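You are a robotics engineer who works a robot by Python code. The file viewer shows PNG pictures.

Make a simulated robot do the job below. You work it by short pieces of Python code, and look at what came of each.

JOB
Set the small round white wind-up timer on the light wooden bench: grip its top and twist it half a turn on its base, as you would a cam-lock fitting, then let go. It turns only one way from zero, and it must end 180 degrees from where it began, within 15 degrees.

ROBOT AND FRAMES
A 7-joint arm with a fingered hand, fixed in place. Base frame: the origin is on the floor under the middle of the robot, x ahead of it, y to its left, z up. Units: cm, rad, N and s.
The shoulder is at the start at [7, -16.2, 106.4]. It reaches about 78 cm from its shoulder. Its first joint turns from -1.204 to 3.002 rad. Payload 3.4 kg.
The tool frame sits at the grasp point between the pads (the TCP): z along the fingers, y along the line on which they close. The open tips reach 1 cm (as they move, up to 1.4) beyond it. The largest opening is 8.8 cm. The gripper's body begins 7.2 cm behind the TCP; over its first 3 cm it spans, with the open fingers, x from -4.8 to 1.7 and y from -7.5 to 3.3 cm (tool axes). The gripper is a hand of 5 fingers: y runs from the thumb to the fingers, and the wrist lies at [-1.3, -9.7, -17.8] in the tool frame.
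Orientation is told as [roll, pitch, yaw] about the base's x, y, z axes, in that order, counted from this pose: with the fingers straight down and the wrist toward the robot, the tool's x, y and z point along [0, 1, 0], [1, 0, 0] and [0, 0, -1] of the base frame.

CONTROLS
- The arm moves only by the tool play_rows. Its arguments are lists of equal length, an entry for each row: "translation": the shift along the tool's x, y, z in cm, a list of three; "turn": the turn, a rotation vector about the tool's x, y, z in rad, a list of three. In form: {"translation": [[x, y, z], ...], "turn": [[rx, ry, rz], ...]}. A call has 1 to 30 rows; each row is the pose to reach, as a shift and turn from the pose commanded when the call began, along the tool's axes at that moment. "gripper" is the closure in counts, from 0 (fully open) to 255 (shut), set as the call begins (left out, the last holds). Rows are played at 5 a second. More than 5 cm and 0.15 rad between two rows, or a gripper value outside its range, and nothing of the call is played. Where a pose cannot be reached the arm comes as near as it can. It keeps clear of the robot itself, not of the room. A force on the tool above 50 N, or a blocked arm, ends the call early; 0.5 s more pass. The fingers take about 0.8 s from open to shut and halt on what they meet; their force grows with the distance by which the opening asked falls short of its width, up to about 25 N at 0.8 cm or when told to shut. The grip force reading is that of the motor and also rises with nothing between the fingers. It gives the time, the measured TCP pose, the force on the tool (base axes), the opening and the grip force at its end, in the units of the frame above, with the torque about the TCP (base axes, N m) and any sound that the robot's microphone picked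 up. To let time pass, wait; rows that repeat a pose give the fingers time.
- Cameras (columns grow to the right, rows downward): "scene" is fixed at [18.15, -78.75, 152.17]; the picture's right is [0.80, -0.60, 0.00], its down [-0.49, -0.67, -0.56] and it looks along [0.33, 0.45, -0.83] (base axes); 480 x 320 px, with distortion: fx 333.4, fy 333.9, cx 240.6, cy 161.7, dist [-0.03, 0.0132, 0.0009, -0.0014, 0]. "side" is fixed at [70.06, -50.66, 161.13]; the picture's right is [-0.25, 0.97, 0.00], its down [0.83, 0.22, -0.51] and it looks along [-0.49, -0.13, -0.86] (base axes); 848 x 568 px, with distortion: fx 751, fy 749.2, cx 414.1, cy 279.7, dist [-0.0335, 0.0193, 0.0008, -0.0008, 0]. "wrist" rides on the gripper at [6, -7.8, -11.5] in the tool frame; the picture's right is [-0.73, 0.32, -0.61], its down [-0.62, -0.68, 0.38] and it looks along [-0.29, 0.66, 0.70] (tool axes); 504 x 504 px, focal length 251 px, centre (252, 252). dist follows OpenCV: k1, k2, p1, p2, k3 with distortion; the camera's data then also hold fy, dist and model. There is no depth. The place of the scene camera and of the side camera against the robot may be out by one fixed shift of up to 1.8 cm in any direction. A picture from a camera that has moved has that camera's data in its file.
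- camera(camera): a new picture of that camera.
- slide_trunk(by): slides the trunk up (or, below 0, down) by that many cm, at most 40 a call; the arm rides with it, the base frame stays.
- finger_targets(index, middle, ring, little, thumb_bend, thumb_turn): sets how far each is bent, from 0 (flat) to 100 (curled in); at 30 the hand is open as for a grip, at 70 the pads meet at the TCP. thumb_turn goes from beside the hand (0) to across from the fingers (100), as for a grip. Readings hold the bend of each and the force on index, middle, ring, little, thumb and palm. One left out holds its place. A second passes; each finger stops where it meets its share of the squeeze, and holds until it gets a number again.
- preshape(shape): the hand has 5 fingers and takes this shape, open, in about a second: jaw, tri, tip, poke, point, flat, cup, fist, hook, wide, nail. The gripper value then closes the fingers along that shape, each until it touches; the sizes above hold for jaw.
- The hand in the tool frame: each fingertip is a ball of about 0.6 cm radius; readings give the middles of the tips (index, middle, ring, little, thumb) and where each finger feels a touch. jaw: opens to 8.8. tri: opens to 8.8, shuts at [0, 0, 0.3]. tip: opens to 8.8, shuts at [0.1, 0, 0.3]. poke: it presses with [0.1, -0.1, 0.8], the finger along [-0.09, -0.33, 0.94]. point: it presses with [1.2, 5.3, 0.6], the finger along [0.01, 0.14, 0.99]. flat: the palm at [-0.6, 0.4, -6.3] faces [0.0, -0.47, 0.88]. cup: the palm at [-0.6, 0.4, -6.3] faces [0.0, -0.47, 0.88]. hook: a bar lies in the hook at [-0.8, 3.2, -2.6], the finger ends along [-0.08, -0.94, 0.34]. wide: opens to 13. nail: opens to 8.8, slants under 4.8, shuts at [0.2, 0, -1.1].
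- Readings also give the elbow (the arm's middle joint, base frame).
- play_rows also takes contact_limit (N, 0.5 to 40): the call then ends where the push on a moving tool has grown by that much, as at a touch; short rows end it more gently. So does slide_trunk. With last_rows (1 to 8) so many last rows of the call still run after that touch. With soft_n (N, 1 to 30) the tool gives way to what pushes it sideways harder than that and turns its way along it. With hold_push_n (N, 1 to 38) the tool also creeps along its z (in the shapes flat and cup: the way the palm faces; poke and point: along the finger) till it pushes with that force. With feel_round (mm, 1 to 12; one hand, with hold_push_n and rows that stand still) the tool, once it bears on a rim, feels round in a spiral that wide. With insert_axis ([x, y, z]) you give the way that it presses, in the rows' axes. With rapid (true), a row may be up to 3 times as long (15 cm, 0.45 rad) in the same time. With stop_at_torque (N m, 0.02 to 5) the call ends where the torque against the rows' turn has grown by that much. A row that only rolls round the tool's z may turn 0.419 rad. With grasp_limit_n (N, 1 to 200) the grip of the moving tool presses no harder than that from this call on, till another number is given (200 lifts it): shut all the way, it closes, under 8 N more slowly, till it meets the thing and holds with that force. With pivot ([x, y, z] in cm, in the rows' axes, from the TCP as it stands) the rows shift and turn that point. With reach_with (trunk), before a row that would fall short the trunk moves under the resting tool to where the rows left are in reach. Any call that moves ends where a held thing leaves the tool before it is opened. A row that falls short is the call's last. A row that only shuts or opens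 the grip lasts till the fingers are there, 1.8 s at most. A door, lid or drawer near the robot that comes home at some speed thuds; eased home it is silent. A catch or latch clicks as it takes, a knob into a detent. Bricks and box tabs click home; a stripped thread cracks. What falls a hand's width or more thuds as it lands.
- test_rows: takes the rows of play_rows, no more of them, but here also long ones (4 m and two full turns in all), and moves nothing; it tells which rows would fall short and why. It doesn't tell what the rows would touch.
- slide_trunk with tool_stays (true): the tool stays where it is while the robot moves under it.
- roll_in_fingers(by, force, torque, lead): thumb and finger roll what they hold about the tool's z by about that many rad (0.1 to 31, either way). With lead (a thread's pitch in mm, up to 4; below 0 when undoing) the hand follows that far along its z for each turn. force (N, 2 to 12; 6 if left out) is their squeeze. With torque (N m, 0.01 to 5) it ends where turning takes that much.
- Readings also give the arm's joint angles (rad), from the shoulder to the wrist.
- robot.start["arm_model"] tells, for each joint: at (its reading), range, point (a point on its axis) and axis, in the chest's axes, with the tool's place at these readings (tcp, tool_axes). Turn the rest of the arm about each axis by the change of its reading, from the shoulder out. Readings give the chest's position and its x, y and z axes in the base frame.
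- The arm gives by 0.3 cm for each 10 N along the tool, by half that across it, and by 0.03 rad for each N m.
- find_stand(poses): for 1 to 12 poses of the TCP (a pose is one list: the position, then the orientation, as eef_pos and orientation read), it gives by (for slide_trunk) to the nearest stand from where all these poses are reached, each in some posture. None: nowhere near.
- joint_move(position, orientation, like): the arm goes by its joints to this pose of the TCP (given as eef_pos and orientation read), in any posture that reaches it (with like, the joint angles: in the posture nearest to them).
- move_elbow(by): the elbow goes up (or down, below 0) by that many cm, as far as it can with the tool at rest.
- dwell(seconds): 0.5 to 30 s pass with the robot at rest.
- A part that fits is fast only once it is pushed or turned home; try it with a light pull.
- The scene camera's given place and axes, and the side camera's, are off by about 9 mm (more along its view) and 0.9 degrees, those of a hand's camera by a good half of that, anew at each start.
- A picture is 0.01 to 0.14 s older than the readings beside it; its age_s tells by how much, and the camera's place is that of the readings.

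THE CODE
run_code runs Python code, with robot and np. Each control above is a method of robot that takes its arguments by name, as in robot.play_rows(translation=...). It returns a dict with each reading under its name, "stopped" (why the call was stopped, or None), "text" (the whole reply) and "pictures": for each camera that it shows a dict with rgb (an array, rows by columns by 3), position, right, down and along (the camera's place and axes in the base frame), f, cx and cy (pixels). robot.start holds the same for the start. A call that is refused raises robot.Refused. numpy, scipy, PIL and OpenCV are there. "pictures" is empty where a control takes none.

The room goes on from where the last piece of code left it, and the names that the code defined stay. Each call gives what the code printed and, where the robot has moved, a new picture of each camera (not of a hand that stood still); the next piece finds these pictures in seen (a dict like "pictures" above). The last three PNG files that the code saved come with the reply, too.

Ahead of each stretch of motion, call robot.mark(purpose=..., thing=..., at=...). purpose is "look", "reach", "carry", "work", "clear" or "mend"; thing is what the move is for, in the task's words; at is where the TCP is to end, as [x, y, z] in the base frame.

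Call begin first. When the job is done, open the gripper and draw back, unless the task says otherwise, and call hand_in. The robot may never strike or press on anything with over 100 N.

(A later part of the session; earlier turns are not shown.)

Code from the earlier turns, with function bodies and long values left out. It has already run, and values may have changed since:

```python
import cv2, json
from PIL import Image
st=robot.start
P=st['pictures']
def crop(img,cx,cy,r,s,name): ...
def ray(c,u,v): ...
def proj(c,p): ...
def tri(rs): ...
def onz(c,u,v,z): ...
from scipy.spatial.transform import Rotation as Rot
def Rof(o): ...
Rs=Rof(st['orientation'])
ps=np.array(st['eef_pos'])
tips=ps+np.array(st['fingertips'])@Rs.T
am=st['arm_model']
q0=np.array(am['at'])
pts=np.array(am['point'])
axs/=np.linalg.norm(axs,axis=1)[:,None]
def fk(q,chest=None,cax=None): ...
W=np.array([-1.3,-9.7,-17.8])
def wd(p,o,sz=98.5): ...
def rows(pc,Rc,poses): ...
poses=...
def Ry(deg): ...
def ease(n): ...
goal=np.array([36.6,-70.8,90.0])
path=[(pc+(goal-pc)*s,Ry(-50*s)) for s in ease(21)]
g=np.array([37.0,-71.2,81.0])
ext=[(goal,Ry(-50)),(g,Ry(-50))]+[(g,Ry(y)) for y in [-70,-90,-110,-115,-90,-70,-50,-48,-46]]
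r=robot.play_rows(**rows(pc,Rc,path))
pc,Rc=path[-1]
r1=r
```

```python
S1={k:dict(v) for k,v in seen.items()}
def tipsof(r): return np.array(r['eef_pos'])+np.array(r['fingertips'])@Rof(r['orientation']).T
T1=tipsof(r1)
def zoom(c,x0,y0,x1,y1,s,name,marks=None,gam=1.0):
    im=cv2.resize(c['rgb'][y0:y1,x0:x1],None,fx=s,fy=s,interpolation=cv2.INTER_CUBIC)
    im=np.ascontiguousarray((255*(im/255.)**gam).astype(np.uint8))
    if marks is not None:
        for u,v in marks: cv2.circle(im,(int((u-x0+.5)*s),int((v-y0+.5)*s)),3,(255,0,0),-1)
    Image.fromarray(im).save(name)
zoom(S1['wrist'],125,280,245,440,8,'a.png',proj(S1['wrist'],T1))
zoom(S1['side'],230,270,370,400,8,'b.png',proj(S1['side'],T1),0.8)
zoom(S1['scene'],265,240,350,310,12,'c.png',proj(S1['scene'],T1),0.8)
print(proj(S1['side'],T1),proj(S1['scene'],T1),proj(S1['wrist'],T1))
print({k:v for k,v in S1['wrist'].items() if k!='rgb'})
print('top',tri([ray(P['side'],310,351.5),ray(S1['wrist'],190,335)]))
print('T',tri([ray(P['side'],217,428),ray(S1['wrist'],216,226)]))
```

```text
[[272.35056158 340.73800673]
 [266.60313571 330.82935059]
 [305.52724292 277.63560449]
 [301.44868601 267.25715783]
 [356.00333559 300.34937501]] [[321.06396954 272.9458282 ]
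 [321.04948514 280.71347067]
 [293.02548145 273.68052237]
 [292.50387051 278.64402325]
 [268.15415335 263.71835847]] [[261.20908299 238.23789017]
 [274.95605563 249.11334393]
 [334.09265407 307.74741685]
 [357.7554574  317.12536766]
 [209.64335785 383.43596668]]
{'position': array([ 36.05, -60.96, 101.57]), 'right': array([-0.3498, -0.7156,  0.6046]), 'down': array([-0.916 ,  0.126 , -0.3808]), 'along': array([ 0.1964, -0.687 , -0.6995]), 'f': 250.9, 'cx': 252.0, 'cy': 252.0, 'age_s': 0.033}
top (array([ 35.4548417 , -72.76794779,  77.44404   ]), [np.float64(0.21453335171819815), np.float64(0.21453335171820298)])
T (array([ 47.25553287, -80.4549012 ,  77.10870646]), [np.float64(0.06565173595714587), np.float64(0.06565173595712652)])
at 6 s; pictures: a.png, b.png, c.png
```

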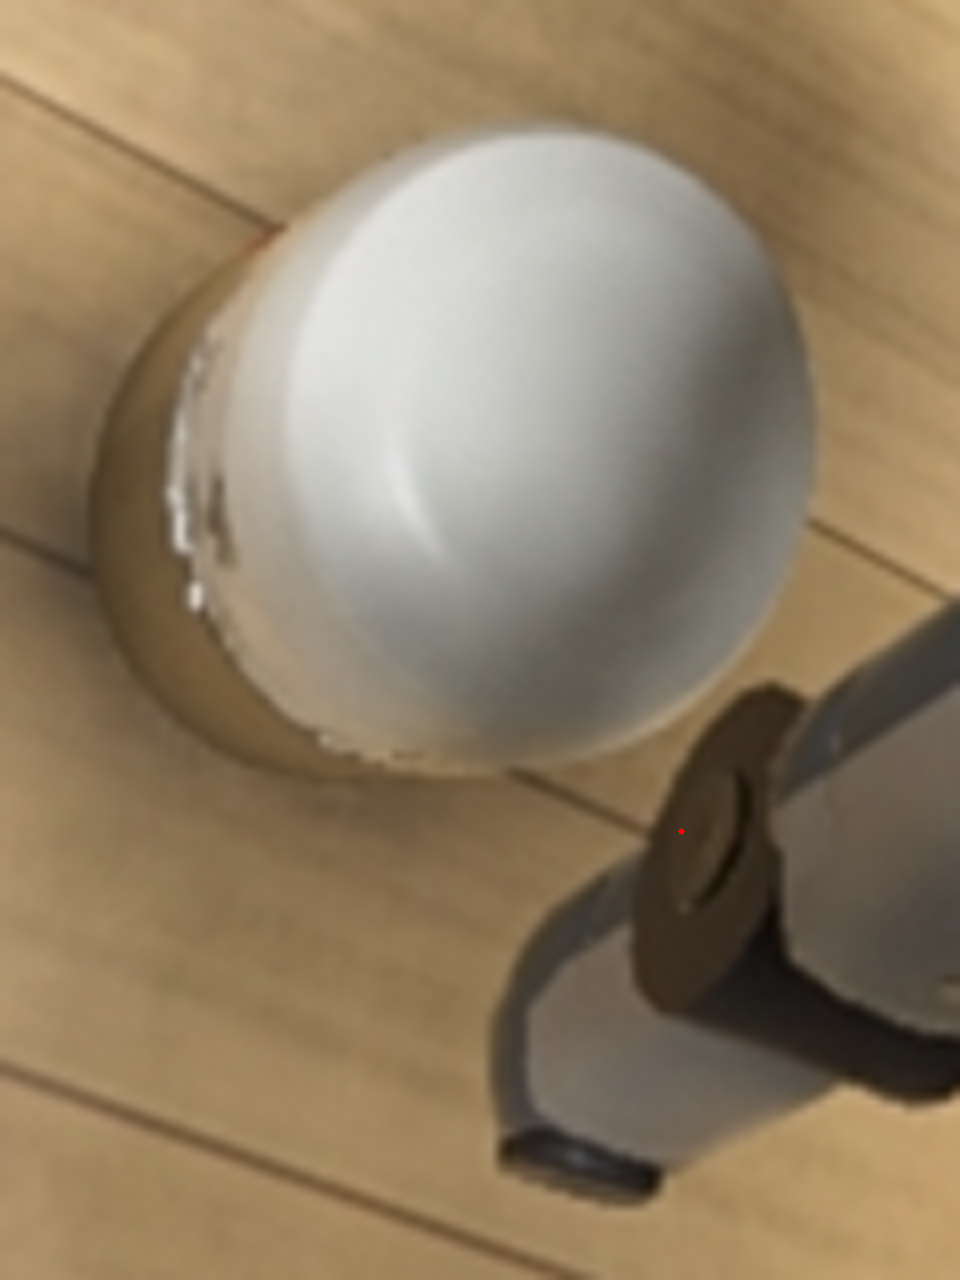

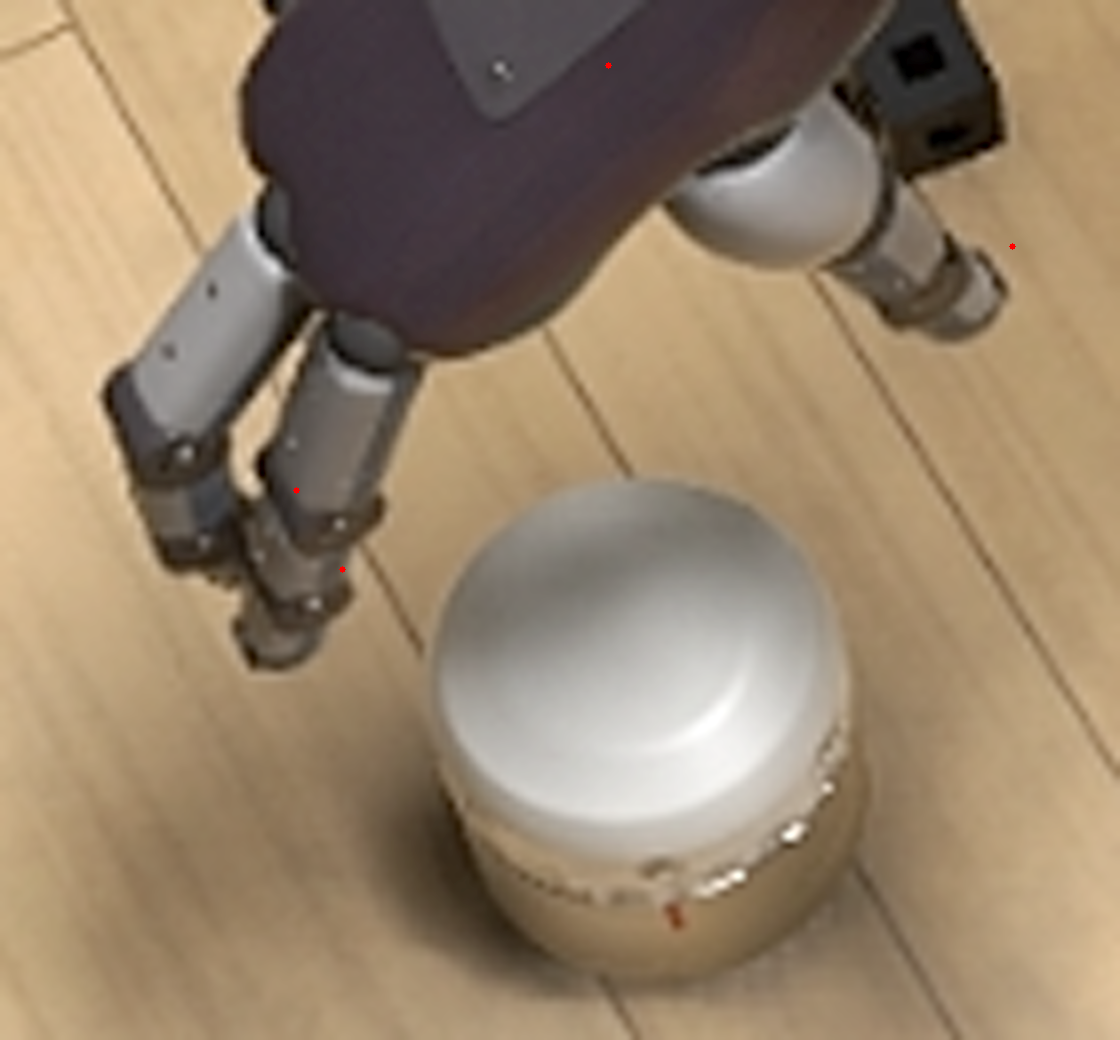

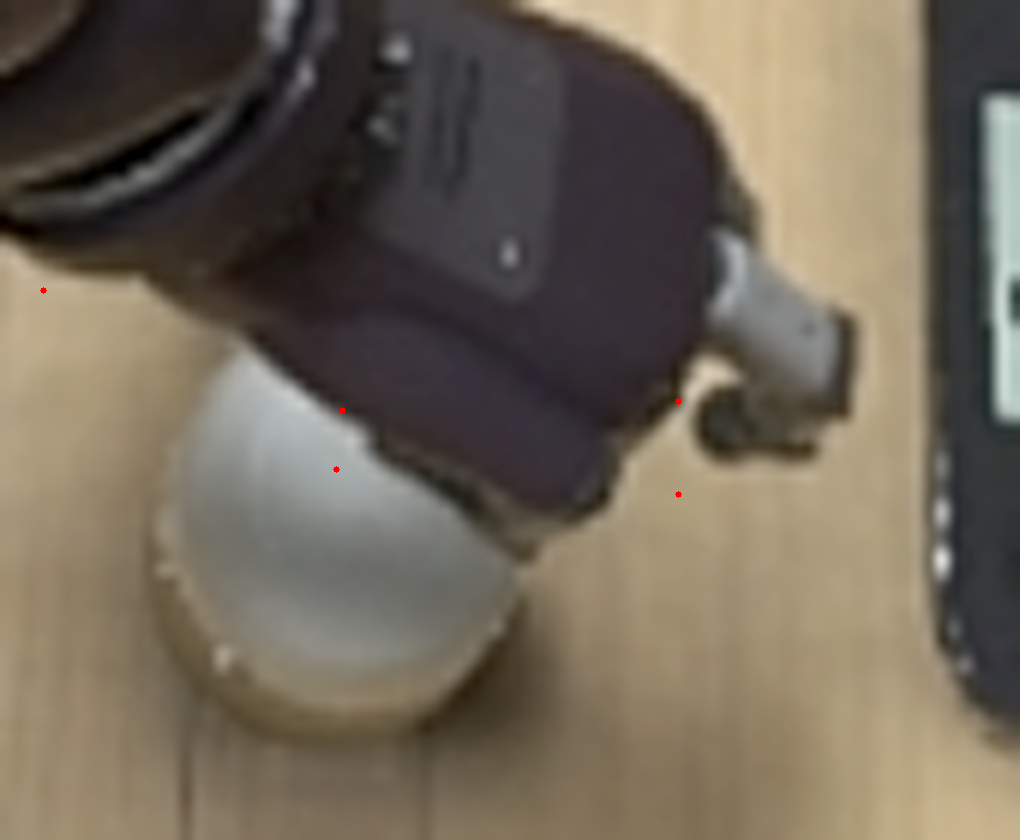

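```python
def topdown(c,z,x0=10,x1=80,y0=-105,y1=-45,s=14):
    xs=np.arange(x0,x1,1/s);ys=np.arange(y1,y0,-1/s)
    X,Y=np.meshgrid(xs,ys);Pw=np.stack([X.ravel(),Y.ravel(),np.full(X.size,z)],1)
    uv=proj(c,Pw).astype(np.float32)
    bad=((Pw-c['position'])@c['along'])<1
    uv[bad]=-10
    return cv2.remap(c['rgb'],uv[:,0].reshape(X.shape),uv[:,1].reshape(X.shape),cv2.INTER_CUBIC)
zoom(S1['wrist'],0,0,504,504,3,'a.png')
Image.fromarray(np.hstack([topdown(S1['wrist'],76),topdown(P['side'],76.5)])).save('b.png')
Image.fromarray(np.hstack([topdown(P['wrist'],76),topdown(P['scene'],76.5)])).save('c.png')
```

```text
at 6 s; pictures: a.png, b.png, c.png
```

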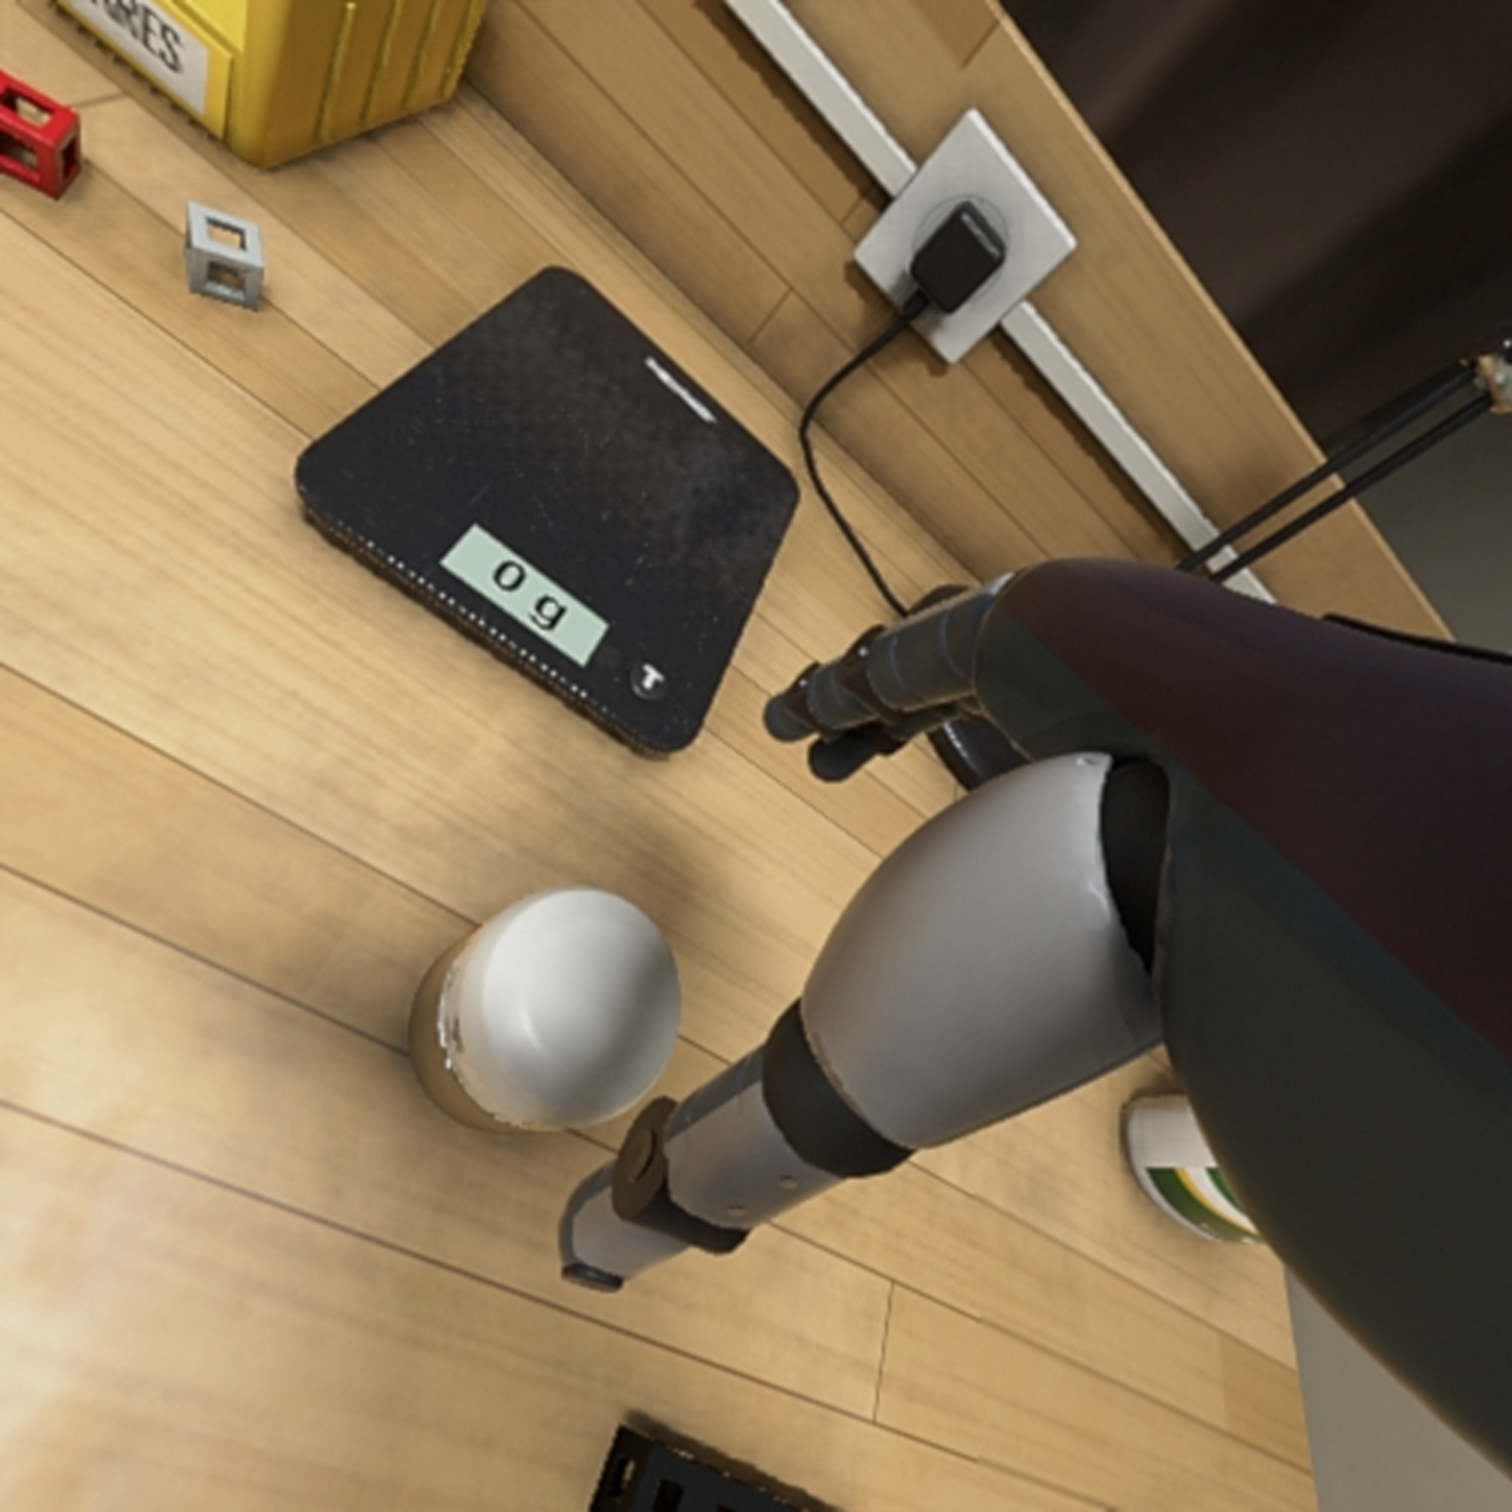

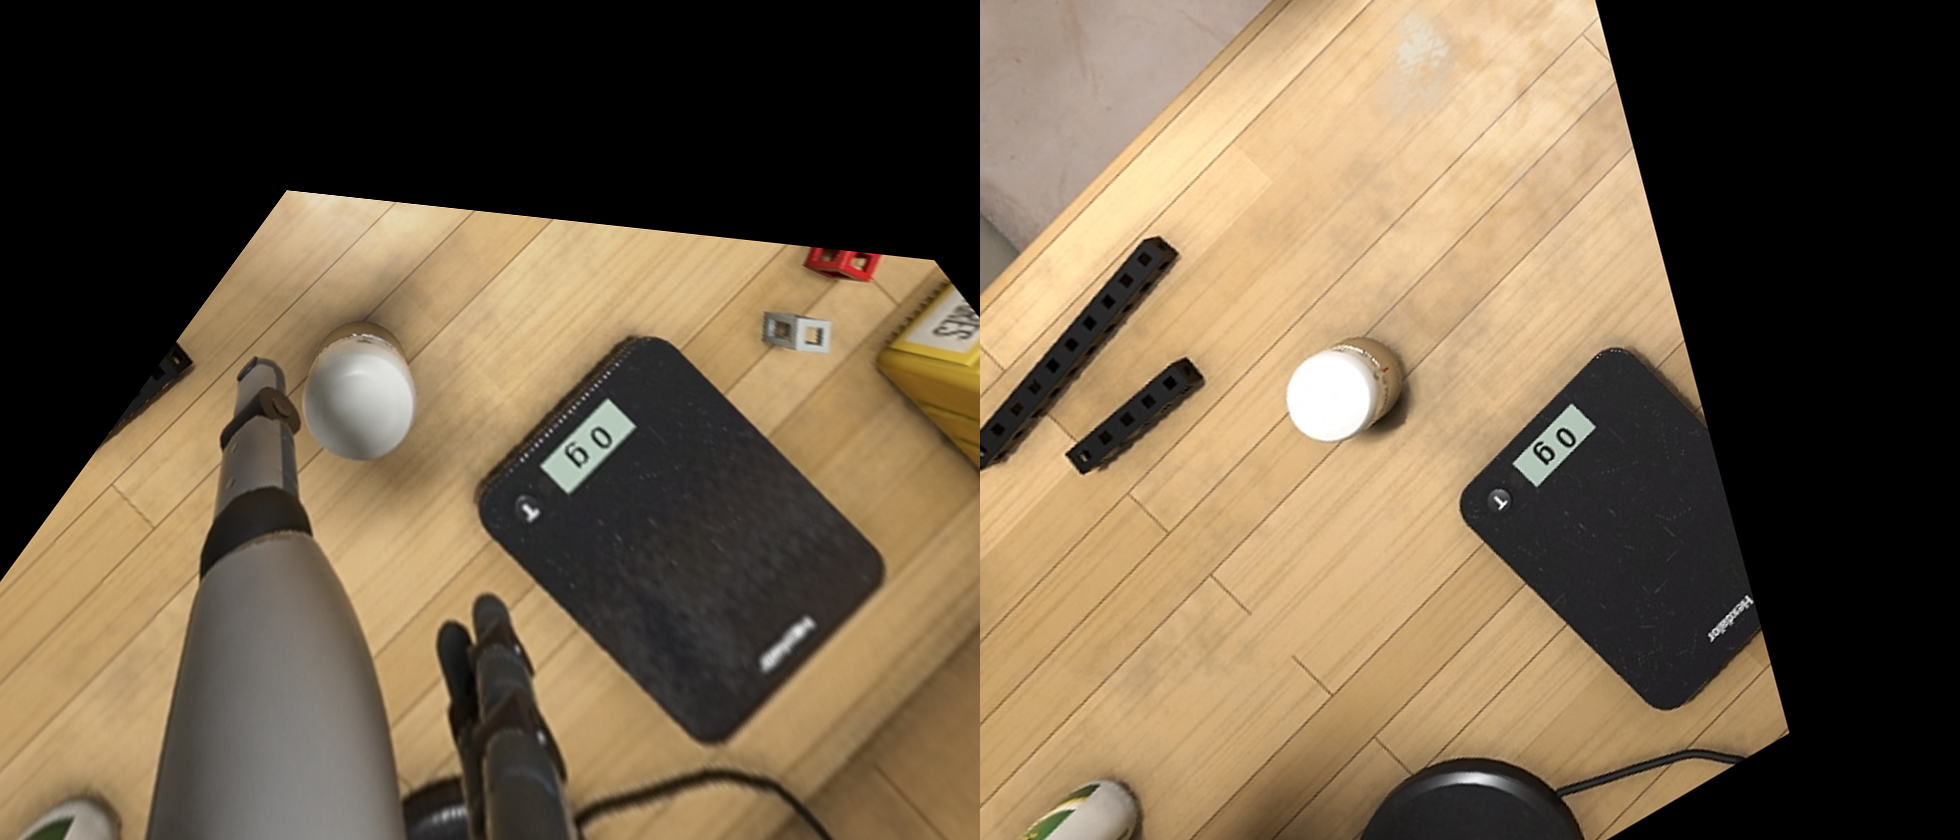

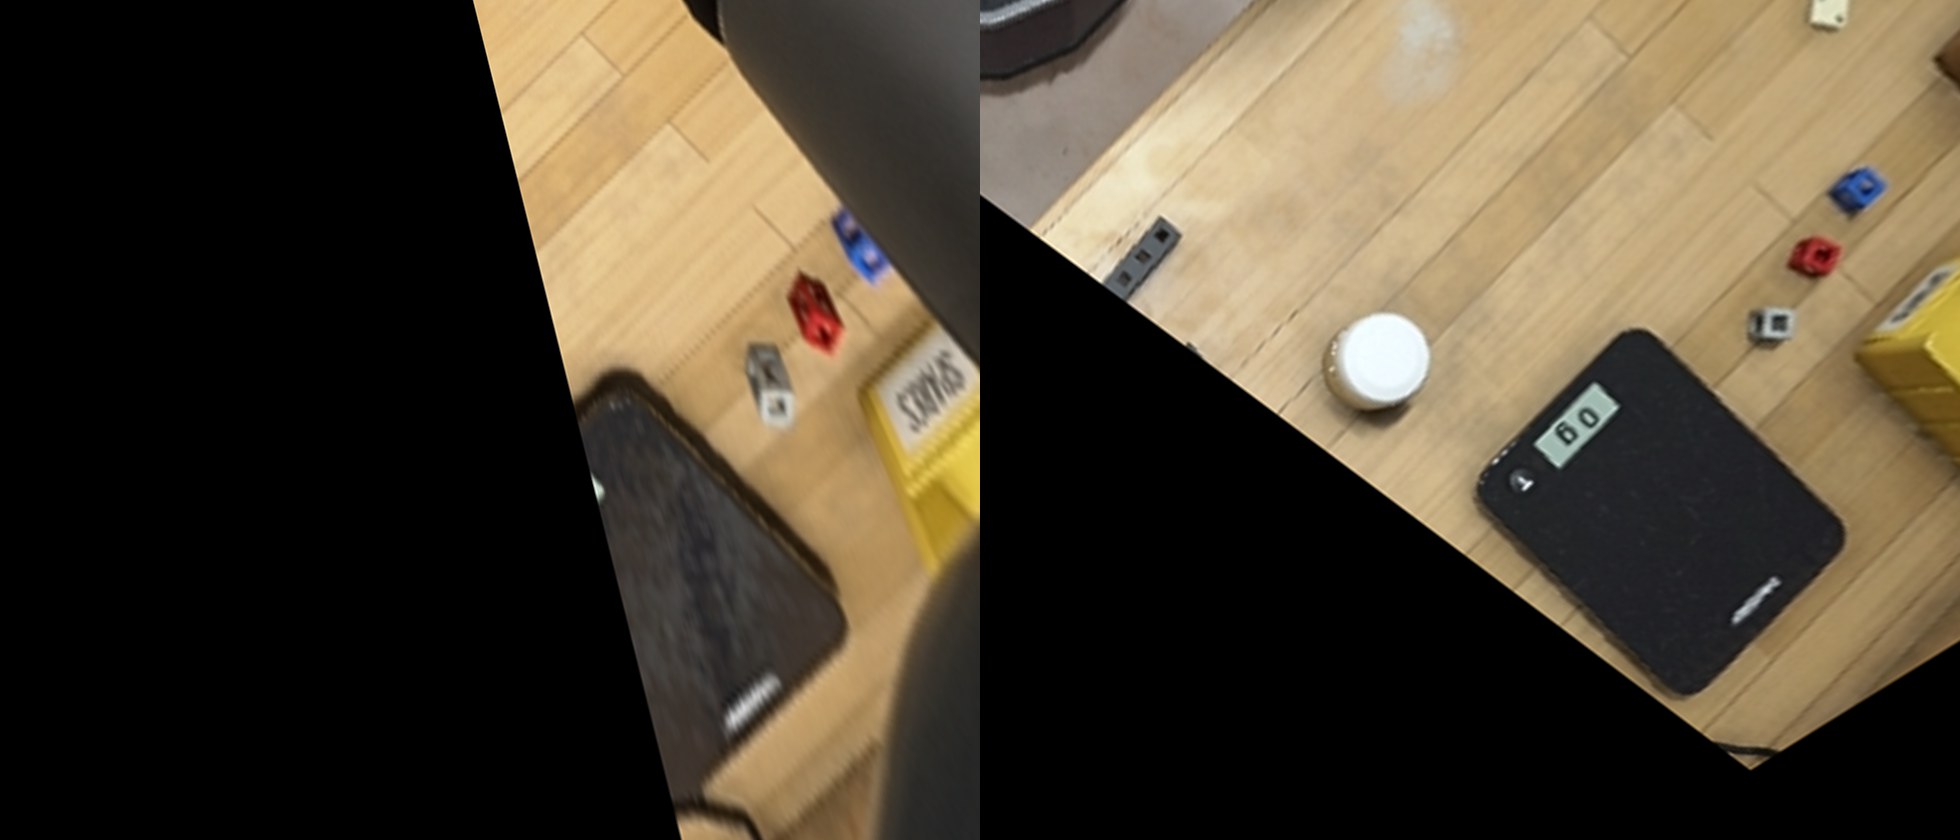

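```python
from scipy.optimize import least_squares
C={'w0':P['wrist'],'w1':S1['wrist'],'side':P['side'],'scene':P['scene']}
ZZ={'w0':76,'w1':76,'side':76.5,'scene':76.5}
def td(k,u,v): return proj(C[k],np.array([10+u/14,-45-v/14,ZZ[k]]))[0]
L={'A1':dict(w1=(111,484),side=(148,493)),'A2':dict(w1=(154,528),side=(189,532)),
'B1':dict(w0=(582,33),scene=(609,15),side=(604,33)),'B2':dict(w0=(624,76),scene=(651,56)),
'C1':dict(w0=(668,122),scene=(695,102)),'C2':dict(w0=(711,163),scene=(735,140)),
'E1':dict(w0=(755,207),scene=(774,183)),'E2':dict(w0=(797,249),scene=(814,222)),
'D1':dict(w1=(608,398),side=(592,404),scene=(615,383)),'D2':dict(w1=(637,427),side=(616,429),scene=(640,408)),
'D3':dict(w1=(568,494),side=(556,487),scene=(579,468)),'D4':dict(w1=(540,464),side=(532,462),scene=(554,443)),
'T':dict(w1=(528,509),side=(518,499),scene=(541,481)),
'L1':dict(w1=(812,620),w0=(776,681),scene=(797,580),side=(772,599)),'L2':dict(w1=(763,669),w0=(728,726),scene=(754,622),side=(730,639)),
'G':dict(w1=(813,335),w0=(777,407),scene=(799,323)),
'H1':dict(side=(165,258),scene=(182,235)),'H2':dict(side=(146,281),scene=(163,257))}
obs={n:{k:td(k,*uv) for k,uv in d.items()} for n,d in L.items()}
obs['redbtn']=dict(w0=np.array([277.2,173.8]),scene=np.array([318.7,40.7]))
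names=list(obs)
known=[('side',T1[0],(264.5,348.5),1.2),('side',T1[4],(348.9,307.0),1.5),('scene',T1[1],(324.7,274.9),0.7),
('scene',tips[4],(188.2,45.8),0.8),('scene',tips[2],(228.0,35.0),0.8),('scene',tips[1],(224.7,33.0),0.8),
('w1',T1[0],(261,239.5),2),('w1',T1[1],(276.5,252.5),2),('w0',tips[2],(296,264.5),2)]
def adj(c,dp,dr,sh=0):
    M=np.stack([c['right'],c['down'],c['along']],1)
    M2=M@Rot.from_rotvec(dr).as_matrix()
    o=dict(c);o['position']=np.array(c['position'])+M@dp+sh;o['right'],o['down'],o['along']=M2.T;return o
def cams(x):
    return {'w0':adj(C['w0'],x[0:3],x[3:6]),'w1':adj(C['w1'],x[0:3],x[3:6]),'side':adj(C['side'],x[6:9],x[9:12],x[18:21]),'scene':adj(C['scene'],x[12:15],x[15:18],x[18:21])}
sig=np.array([.4,.4,.7]+[.007]*3+([.6,.6,1.]+[.011]*3)*2+[1.,1,1])
def res(x,useth=False):
    cs=cams(x);out=[x[:21]/sig]
    X=x[22:].reshape(-1,3)
    for n,p in zip(names,X):
        for k,uv in obs[n].items(): out.append((proj(cs[k],p)[0]-uv)/0.6)
        if n[0] in 'ABCE': out.append([(p[2]-x[21])/0.03])
    for k,p,uv,s_ in known+([('w1',T1[4],(198.3,410.7),4)] if useth else []): out.append((proj(cs[k],p)[0]-uv)/s_)
    return np.concatenate(out)
X0=np.array([tri([ray(C[k],*uv) for k,uv in obs[n].items()])[0] for n in names])
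for useth in (True,False):
    sol=least_squares(res,np.r_[np.zeros(21),76,X0.ravel()],args=(useth,),loss='soft_l1')
    x=sol.x;print(useth,sol.cost,x[:22].round(3));cs=cams(x)
    print('top',tri([ray(cs['side'],310,351.5),ray(cs['scene'],294.0,281.1)]),tri([ray(cs['side'],310,351.5),ray(cs['w1'],193,335)]))
    print('thumb',proj(cs['w1'],T1[4]),[ (k,(proj(cs[k],p)[0]-uv).round(1)) for k,p,uv,s_ in known])
xb=x.copy()
print({n:p.round(2).tolist() for n,p in zip(names,x[22:].reshape(-1,3))})
```

```text
True 11.562367216782425 [ 1.2500e-01 -2.3100e-01  1.5180e+00 -4.0000e-03 -7.0000e-03 -1.0000e-03
  1.9600e-01  2.6000e-02 -1.0580e+00  1.0000e-03  1.0000e-03  2.0000e-03
 -2.5300e-01  3.8900e-01 -2.9000e-02 -7.0000e-03  6.0000e-03 -0.0000e+00
 -9.6400e-01  4.0800e-01  1.1000e-01  7.6055e+01]
top (array([ 36.08007943, -71.45644787,  81.57429469]), [np.float64(0.1104831496966716), np.float64(0.11048314969671579)]) (array([ 36.00244873, -71.38132978,  81.52363379]), [np.float64(0.011337519394266598), np.float64(0.011337519394272931)])
thumb [[201.8528747  407.36290751]] [('side', array([ 0.7, -0.4])), ('side', array([-0.7,  0.7])), ('scene', array([ 0.5, -0.3])), ('scene', array([-0.1,  0.1])), ('scene', array([-0.3,  0.3])), ('scene', array([-0.2,  0.2])), ('w1', array([0.9, 0.1])), ('w1', array([ 0.4, -1.1])), ('w0', array([-0.9,  3.3]))]
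False 10.711628874833321 [ 8.9000e-02 -1.8200e-01  1.4580e+00 -2.0000e-03 -6.0000e-03 -1.0000e-03
  1.6900e-01  3.3000e-02 -1.0680e+00  1.0000e-03  2.0000e-03  2.0000e-03
 -2.7700e-01  3.9400e-01 -2.0000e-03 -6.0000e-03  6.0000e-03 -0.0000e+00
 -9.6600e-01  3.7800e-01  7.5000e-02  7.6089e+01]
top (array([ 36.07589843, -71.42572831,  81.60256541]), [np.float64(0.1115480093860053), np.float64(0.1115480093859973)]) (array([ 35.97450919, -71.36177327,  81.48857853]), [np.float64(0.006262607540711783), np.float64(0.006262607540745649)])
thumb [[202.77821796 405.70802581]] [('side', array([ 0.5, -0.4])), ('side', array([-0.9,  0.7])), ('scene', array([ 0.7, -0.2])), ('scene', array([-0.1,  0.1])), ('scene', array([-0.2,  0.3])), ('scene', array([-0.1,  0.2])), ('w1', array([ 1.1, -0.3])), ('w1', array([ 0.6, -1.5])), ('w0', array([-0.8,  2.8]))]
{'A1': [19.08, -79.81, 76.09], 'A2': [22.06, -82.73, 76.09], 'B1': [52.31, -46.54, 76.09], 'B2': [55.22, -49.49, 76.09], 'C1': [58.31, -52.71, 76.09], 'C2': [61.24, -55.46, 76.09], 'E1': [64.22, -58.47, 76.09], 'E2': [67.08, -61.29, 76.09], 'D1': [51.79, -72.92, 78.02], 'D2': [53.51, -74.67, 78.14], 'D3': [49.22, -78.84, 78.1], 'D4': [47.51, -77.07, 78.0], 'T': [46.59, -79.64, 78.29], 'L1': [64.55, -86.79, 78.02], 'L2': [61.5, -89.7, 78.01], 'G': [64.62, -68.87, 78.08], 'H1': [21.56, -62.51, 78.15], 'H2': [20.26, -64.1, 78.26], 'redbtn': [91.71, -20.67, 84.76]}
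at 6 s; pictures: none, as the robot has not moved
```

```python
cs=cams(xb)
def circ(cx,cy,z,r,n=120):
    a=np.linspace(0,2*np.pi,n);return np.stack([cx+r*np.cos(a),cy+r*np.sin(a),np.full(n,z)],1)
# silhouette points (zoomed pictures -> pixels)
w_top=np.array([(550,122),(660,150),(740,215),(800,320),(818,430),(805,540),(770,625),(710,695),(630,745),(550,765)])/8+[125,280]-.5
s_top=np.array([(433,680),(445,610),(490,540),(560,495),(650,478),(740,495),(800,540),(835,600)])/8+[230,270]-.5
c_top=np.array([(240,330),(275,250),(340,198),(420,178),(510,198),(590,255),(640,350)])/14+[263,254]-.5
w_base=np.array([(200,280),(130,370),(92,480),(100,590),(140,680),(215,750),(320,782)])/8+[125,280]-.5
s_base=np.array([(260,700),(350,760),(460,785),(580,755),(670,680),(718,590)])/10+[266,315]-.5
c_base=np.array([(200,470),(235,570),(310,645),(410,675),(490,660)])/14+[263,254]-.5
w_seam=np.array([(205,345),(178,430),(178,520),(197,597),(250,680),(335,742)])/8+[125,280]-.5
s_seam=np.array([(300,652),(350,668),(420,675),(535,655),(640,585),(690,510)])/10+[266,315]-.5
def rr(k,uvs,cx,cy,z): return np.array([np.linalg.norm(onz(cs[k],u,v,z)[:2]-[cx,cy]) for u,v in uvs])
for nm,ds in (('top',[('w1',w_top),('side',s_top),('scene',c_top)]),('base',[('w1',w_base),('side',s_base),('scene',c_base)]),('seam',[('w1',w_seam),('side',s_seam)])):
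    f=lambda p: np.concatenate([rr(k,u,p[0],p[1],p[2])-p[3] for k,u in ds])
    s_=least_squares(f,[36,-71.4,79,3]);print(nm,s_.x.round(2),np.abs(s_.fun).max().round(2))
print('red',tri([ray(cs['side'],314.0,384.0),ray(cs['w1'],157.2,309.5)]))
print('num',tri([ray(cs['side'],333.0,364.0),ray(cs['w1'],151.8,344.5)]))
```

```text
top [ 36.12 -71.45  81.69   3.  ] 0.07
base [ 36.19 -71.54  76.67   3.12] 0.06
seam [ 36.18 -71.49  80.03   3.15] 0.04
red (array([ 38.94828539, -70.12880343,  79.18453143]), [np.float64(0.021803672749962085), np.float64(0.021803672749974932)])
num (array([ 36.4258212 , -68.49193466,  80.51724711]), [np.float64(0.03759215541740234), np.float64(0.03759215541737234)])
at 6 s; pictures: none, as the robot has not moved
```

```python
g=np.array([36.15,-71.58,81.58])
path=[(pc+(g-pc)*np.array([min(1,s*1.5),min(1,s*1.5),s]),Ry(-50)) for s in ease(8)]
print(robot.test_rows(**rows(pc,Rc,path+[(g,Ry(y)) for y in [-70,-90,-110,-114,-80,-50]]))['text'])
robot.mark(purpose="reach",thing="top of the white wind-up timer",at=g.tolist())
r=robot.play_rows(**rows(pc,Rc,path));print(r['text'])
pc,Rc=path[-1]; r2=r
def snap():
    return {k:robot.camera(camera=k)['pictures'][k] for k in ('wrist','side','scene')}
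def fix(S):
    return {'wrist':adj(S['wrist'],xb[0:3],xb[3:6]),'side':adj(S['side'],xb[6:9],xb[9:12],xb[18:21]),'scene':adj(S['scene'],xb[12:15],xb[15:18],xb[18:21])}
S2=fix(snap())
ctr=np.array([36.15,-71.48])
zoom(S2['wrist'],160,220,330,440,6,'a.png',np.vstack([proj(S2['wrist'],tipsof(r2)[[0,1,4]]),proj(S2['wrist'],circ(*ctr,81.69,3.0,25))]),0.8)
zoom(S2['side'],250,290,380,410,8,'b.png',proj(S2['side'],tipsof(r2)[[0,1,4]]),0.8)
```

```text
every row is in reach
fingertips at the last pose, as now bent (base frame): [[39.7, -74.7, 81.4], [38.7, -75.7, 81.3], [34.1, -72.3, 86.2], [33.2, -72.8, 86.8], [32.9, -67.5, 81.5]]
t: 8.1
eef_pos: [36.1, -71.33, 81.59]
orientation: [0.002, 0.005, -0.877]
ft_force: [-0.5, 0.1, -0.6]
moment: [-0.01, 0.02, -0.01]
width: 8.65
gripper_force: 0.1
shape: tri
bend: [31.0, 30.0, 95.0, 96.0, 30.0, 97.0]
finger forces: [0.0, 0.1, 0.0, 0.0, 0.0, 0.1]
fingertips: [[0.7, 4.85, 0.2], [-0.69, 5.01, 0.24], [-2.1, -0.63, -4.66], [-3.1, -0.64, -5.23], [0.03, -5.01, 0.07]]
joint angles: [1.564, 1.555, -1.857, 0.935, -1.607, 0.719, -2.791]
elbow: [10.07, -47.09, 105.25]
joints allow a turn about the tool's z of: [1.222, 0.0]
trunk travel left (down, up): [-54.6, 39.4]
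chest position: [-0.0, -0.29, 105.89]
chest axes: [[1.0, 0.0, 0.0], [0.0, 1.0, 0.003], [0.0, -0.003, 1.0]]
at 8 s; pictures: scene, wrist, side, a.png, b.png
```

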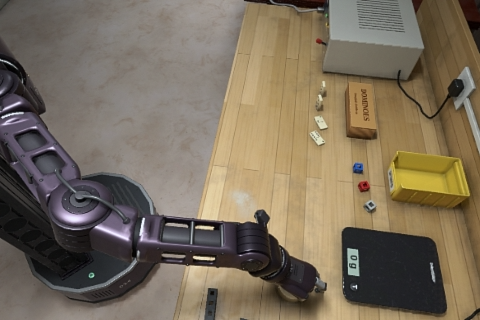

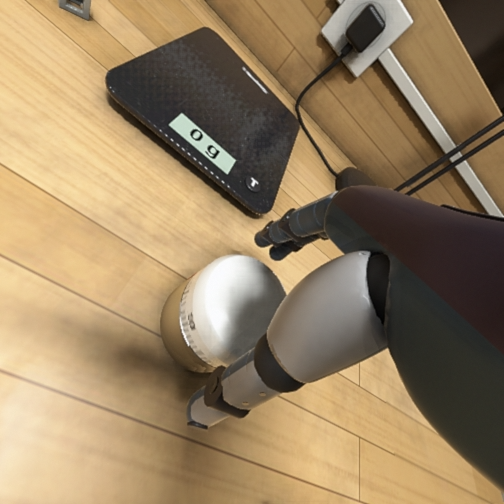

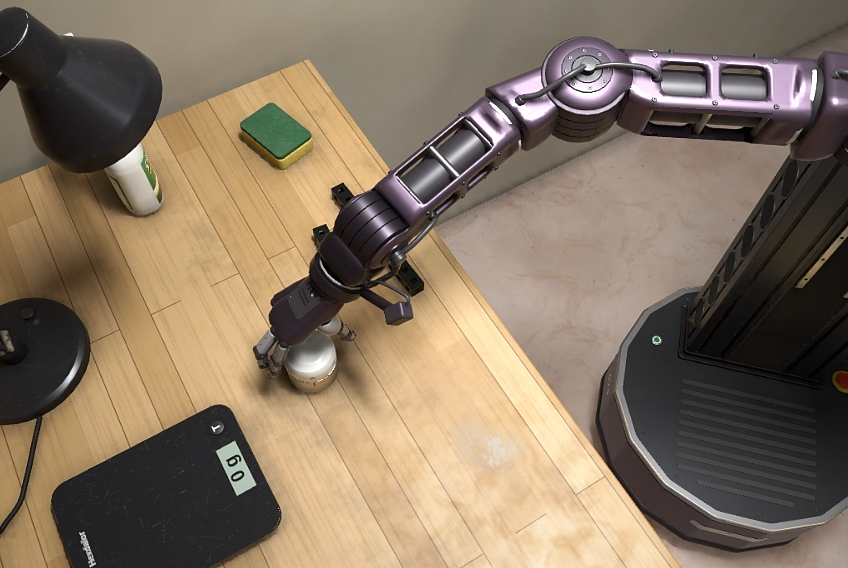

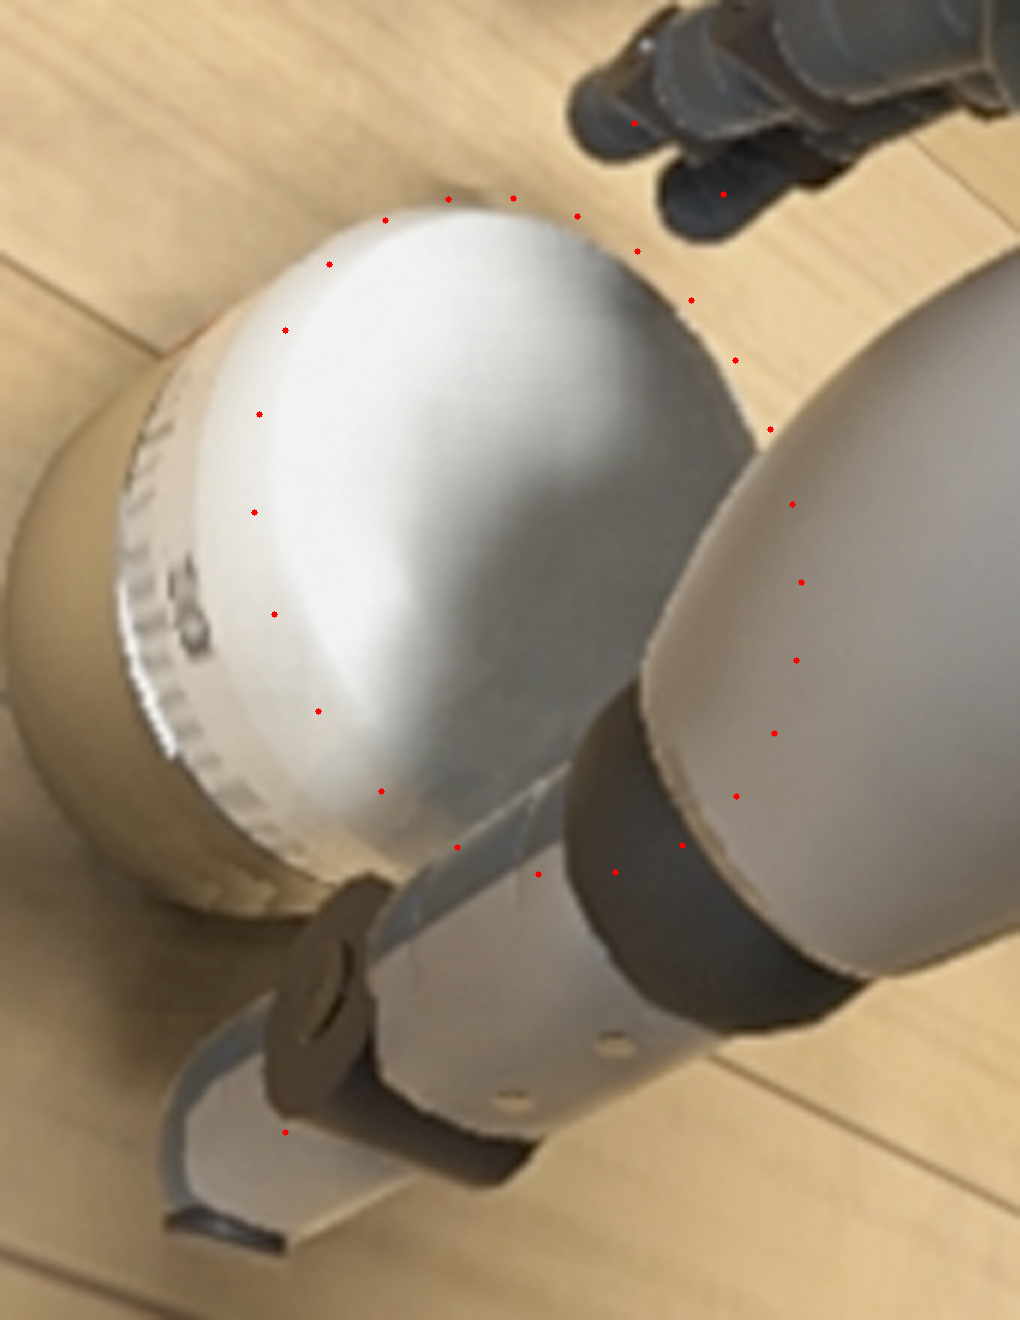

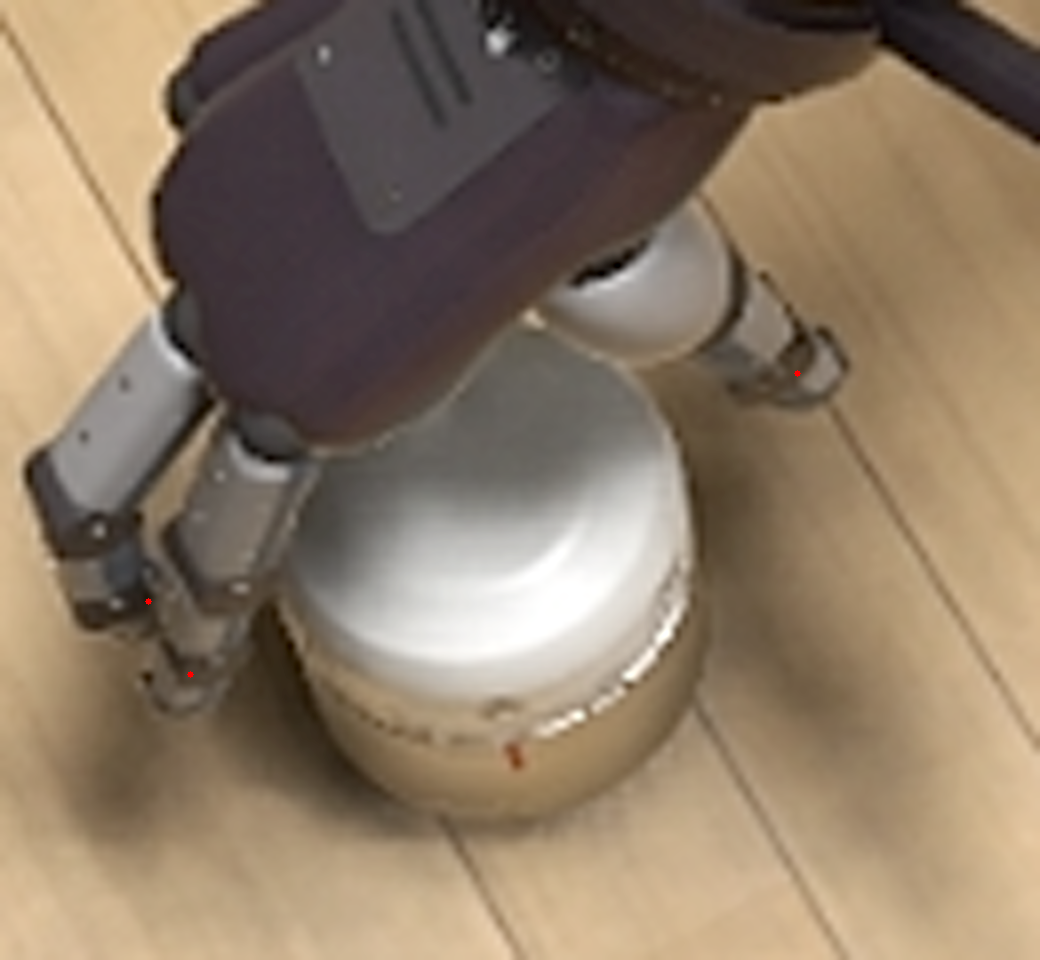

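```python
def unwrap(c,a0,a1,cx=36.15,cy=-71.48,r=3.08,z0=78.6,z1=82.0,s=110):
    a=np.radians(np.arange(a0,a1,np.degrees(1/s/r)));zs=np.arange(z1,z0,-1/s)
    A,Z=np.meshgrid(a,zs)
    Pw=np.stack([cx+r*np.cos(A).ravel(),cy+r*np.sin(A).ravel(),Z.ravel()],1)
    uv=proj(c,Pw).astype(np.float32)
    im=cv2.remap(c['rgb'],uv[:,0].reshape(A.shape),uv[:,1].reshape(A.shape),cv2.INTER_LANCZOS4)
    im=np.ascontiguousarray(im)
    for d in range(int(np.ceil(a0/10))*10,int(a1),10):
        x=int(np.radians(d-a0)*r*s);cv2.line(im,(x,0),(x,12),(0,0,255),1);cv2.putText(im,str(d),(x-12,28),0,0.45,(0,0,255),1)
    return im
frames=[robot.camera(camera='wrist')['pictures']['wrist']['rgb'].astype(float) for i in range(6)]
cw=dict(S2['wrist']);cw['rgb']=np.mean(frames,0).round().astype(np.uint8)
Image.fromarray(np.vstack([unwrap(cw,-40,160),unwrap(S2['side'],-40,160),unwrap(cs['side'],-40,160)])).save('a.png')
c=cw['rgb'][295:350,170:215]
c=np.rot90(cv2.resize(c,None,fx=18,fy=18,interpolation=cv2.INTER_LANCZOS4))
Image.fromarray(np.clip((c.astype(float)-90)*1.7,0,255).astype(np.uint8)).save('b.png')
```

```text
at 8 s; pictures: a.png, b.png
```

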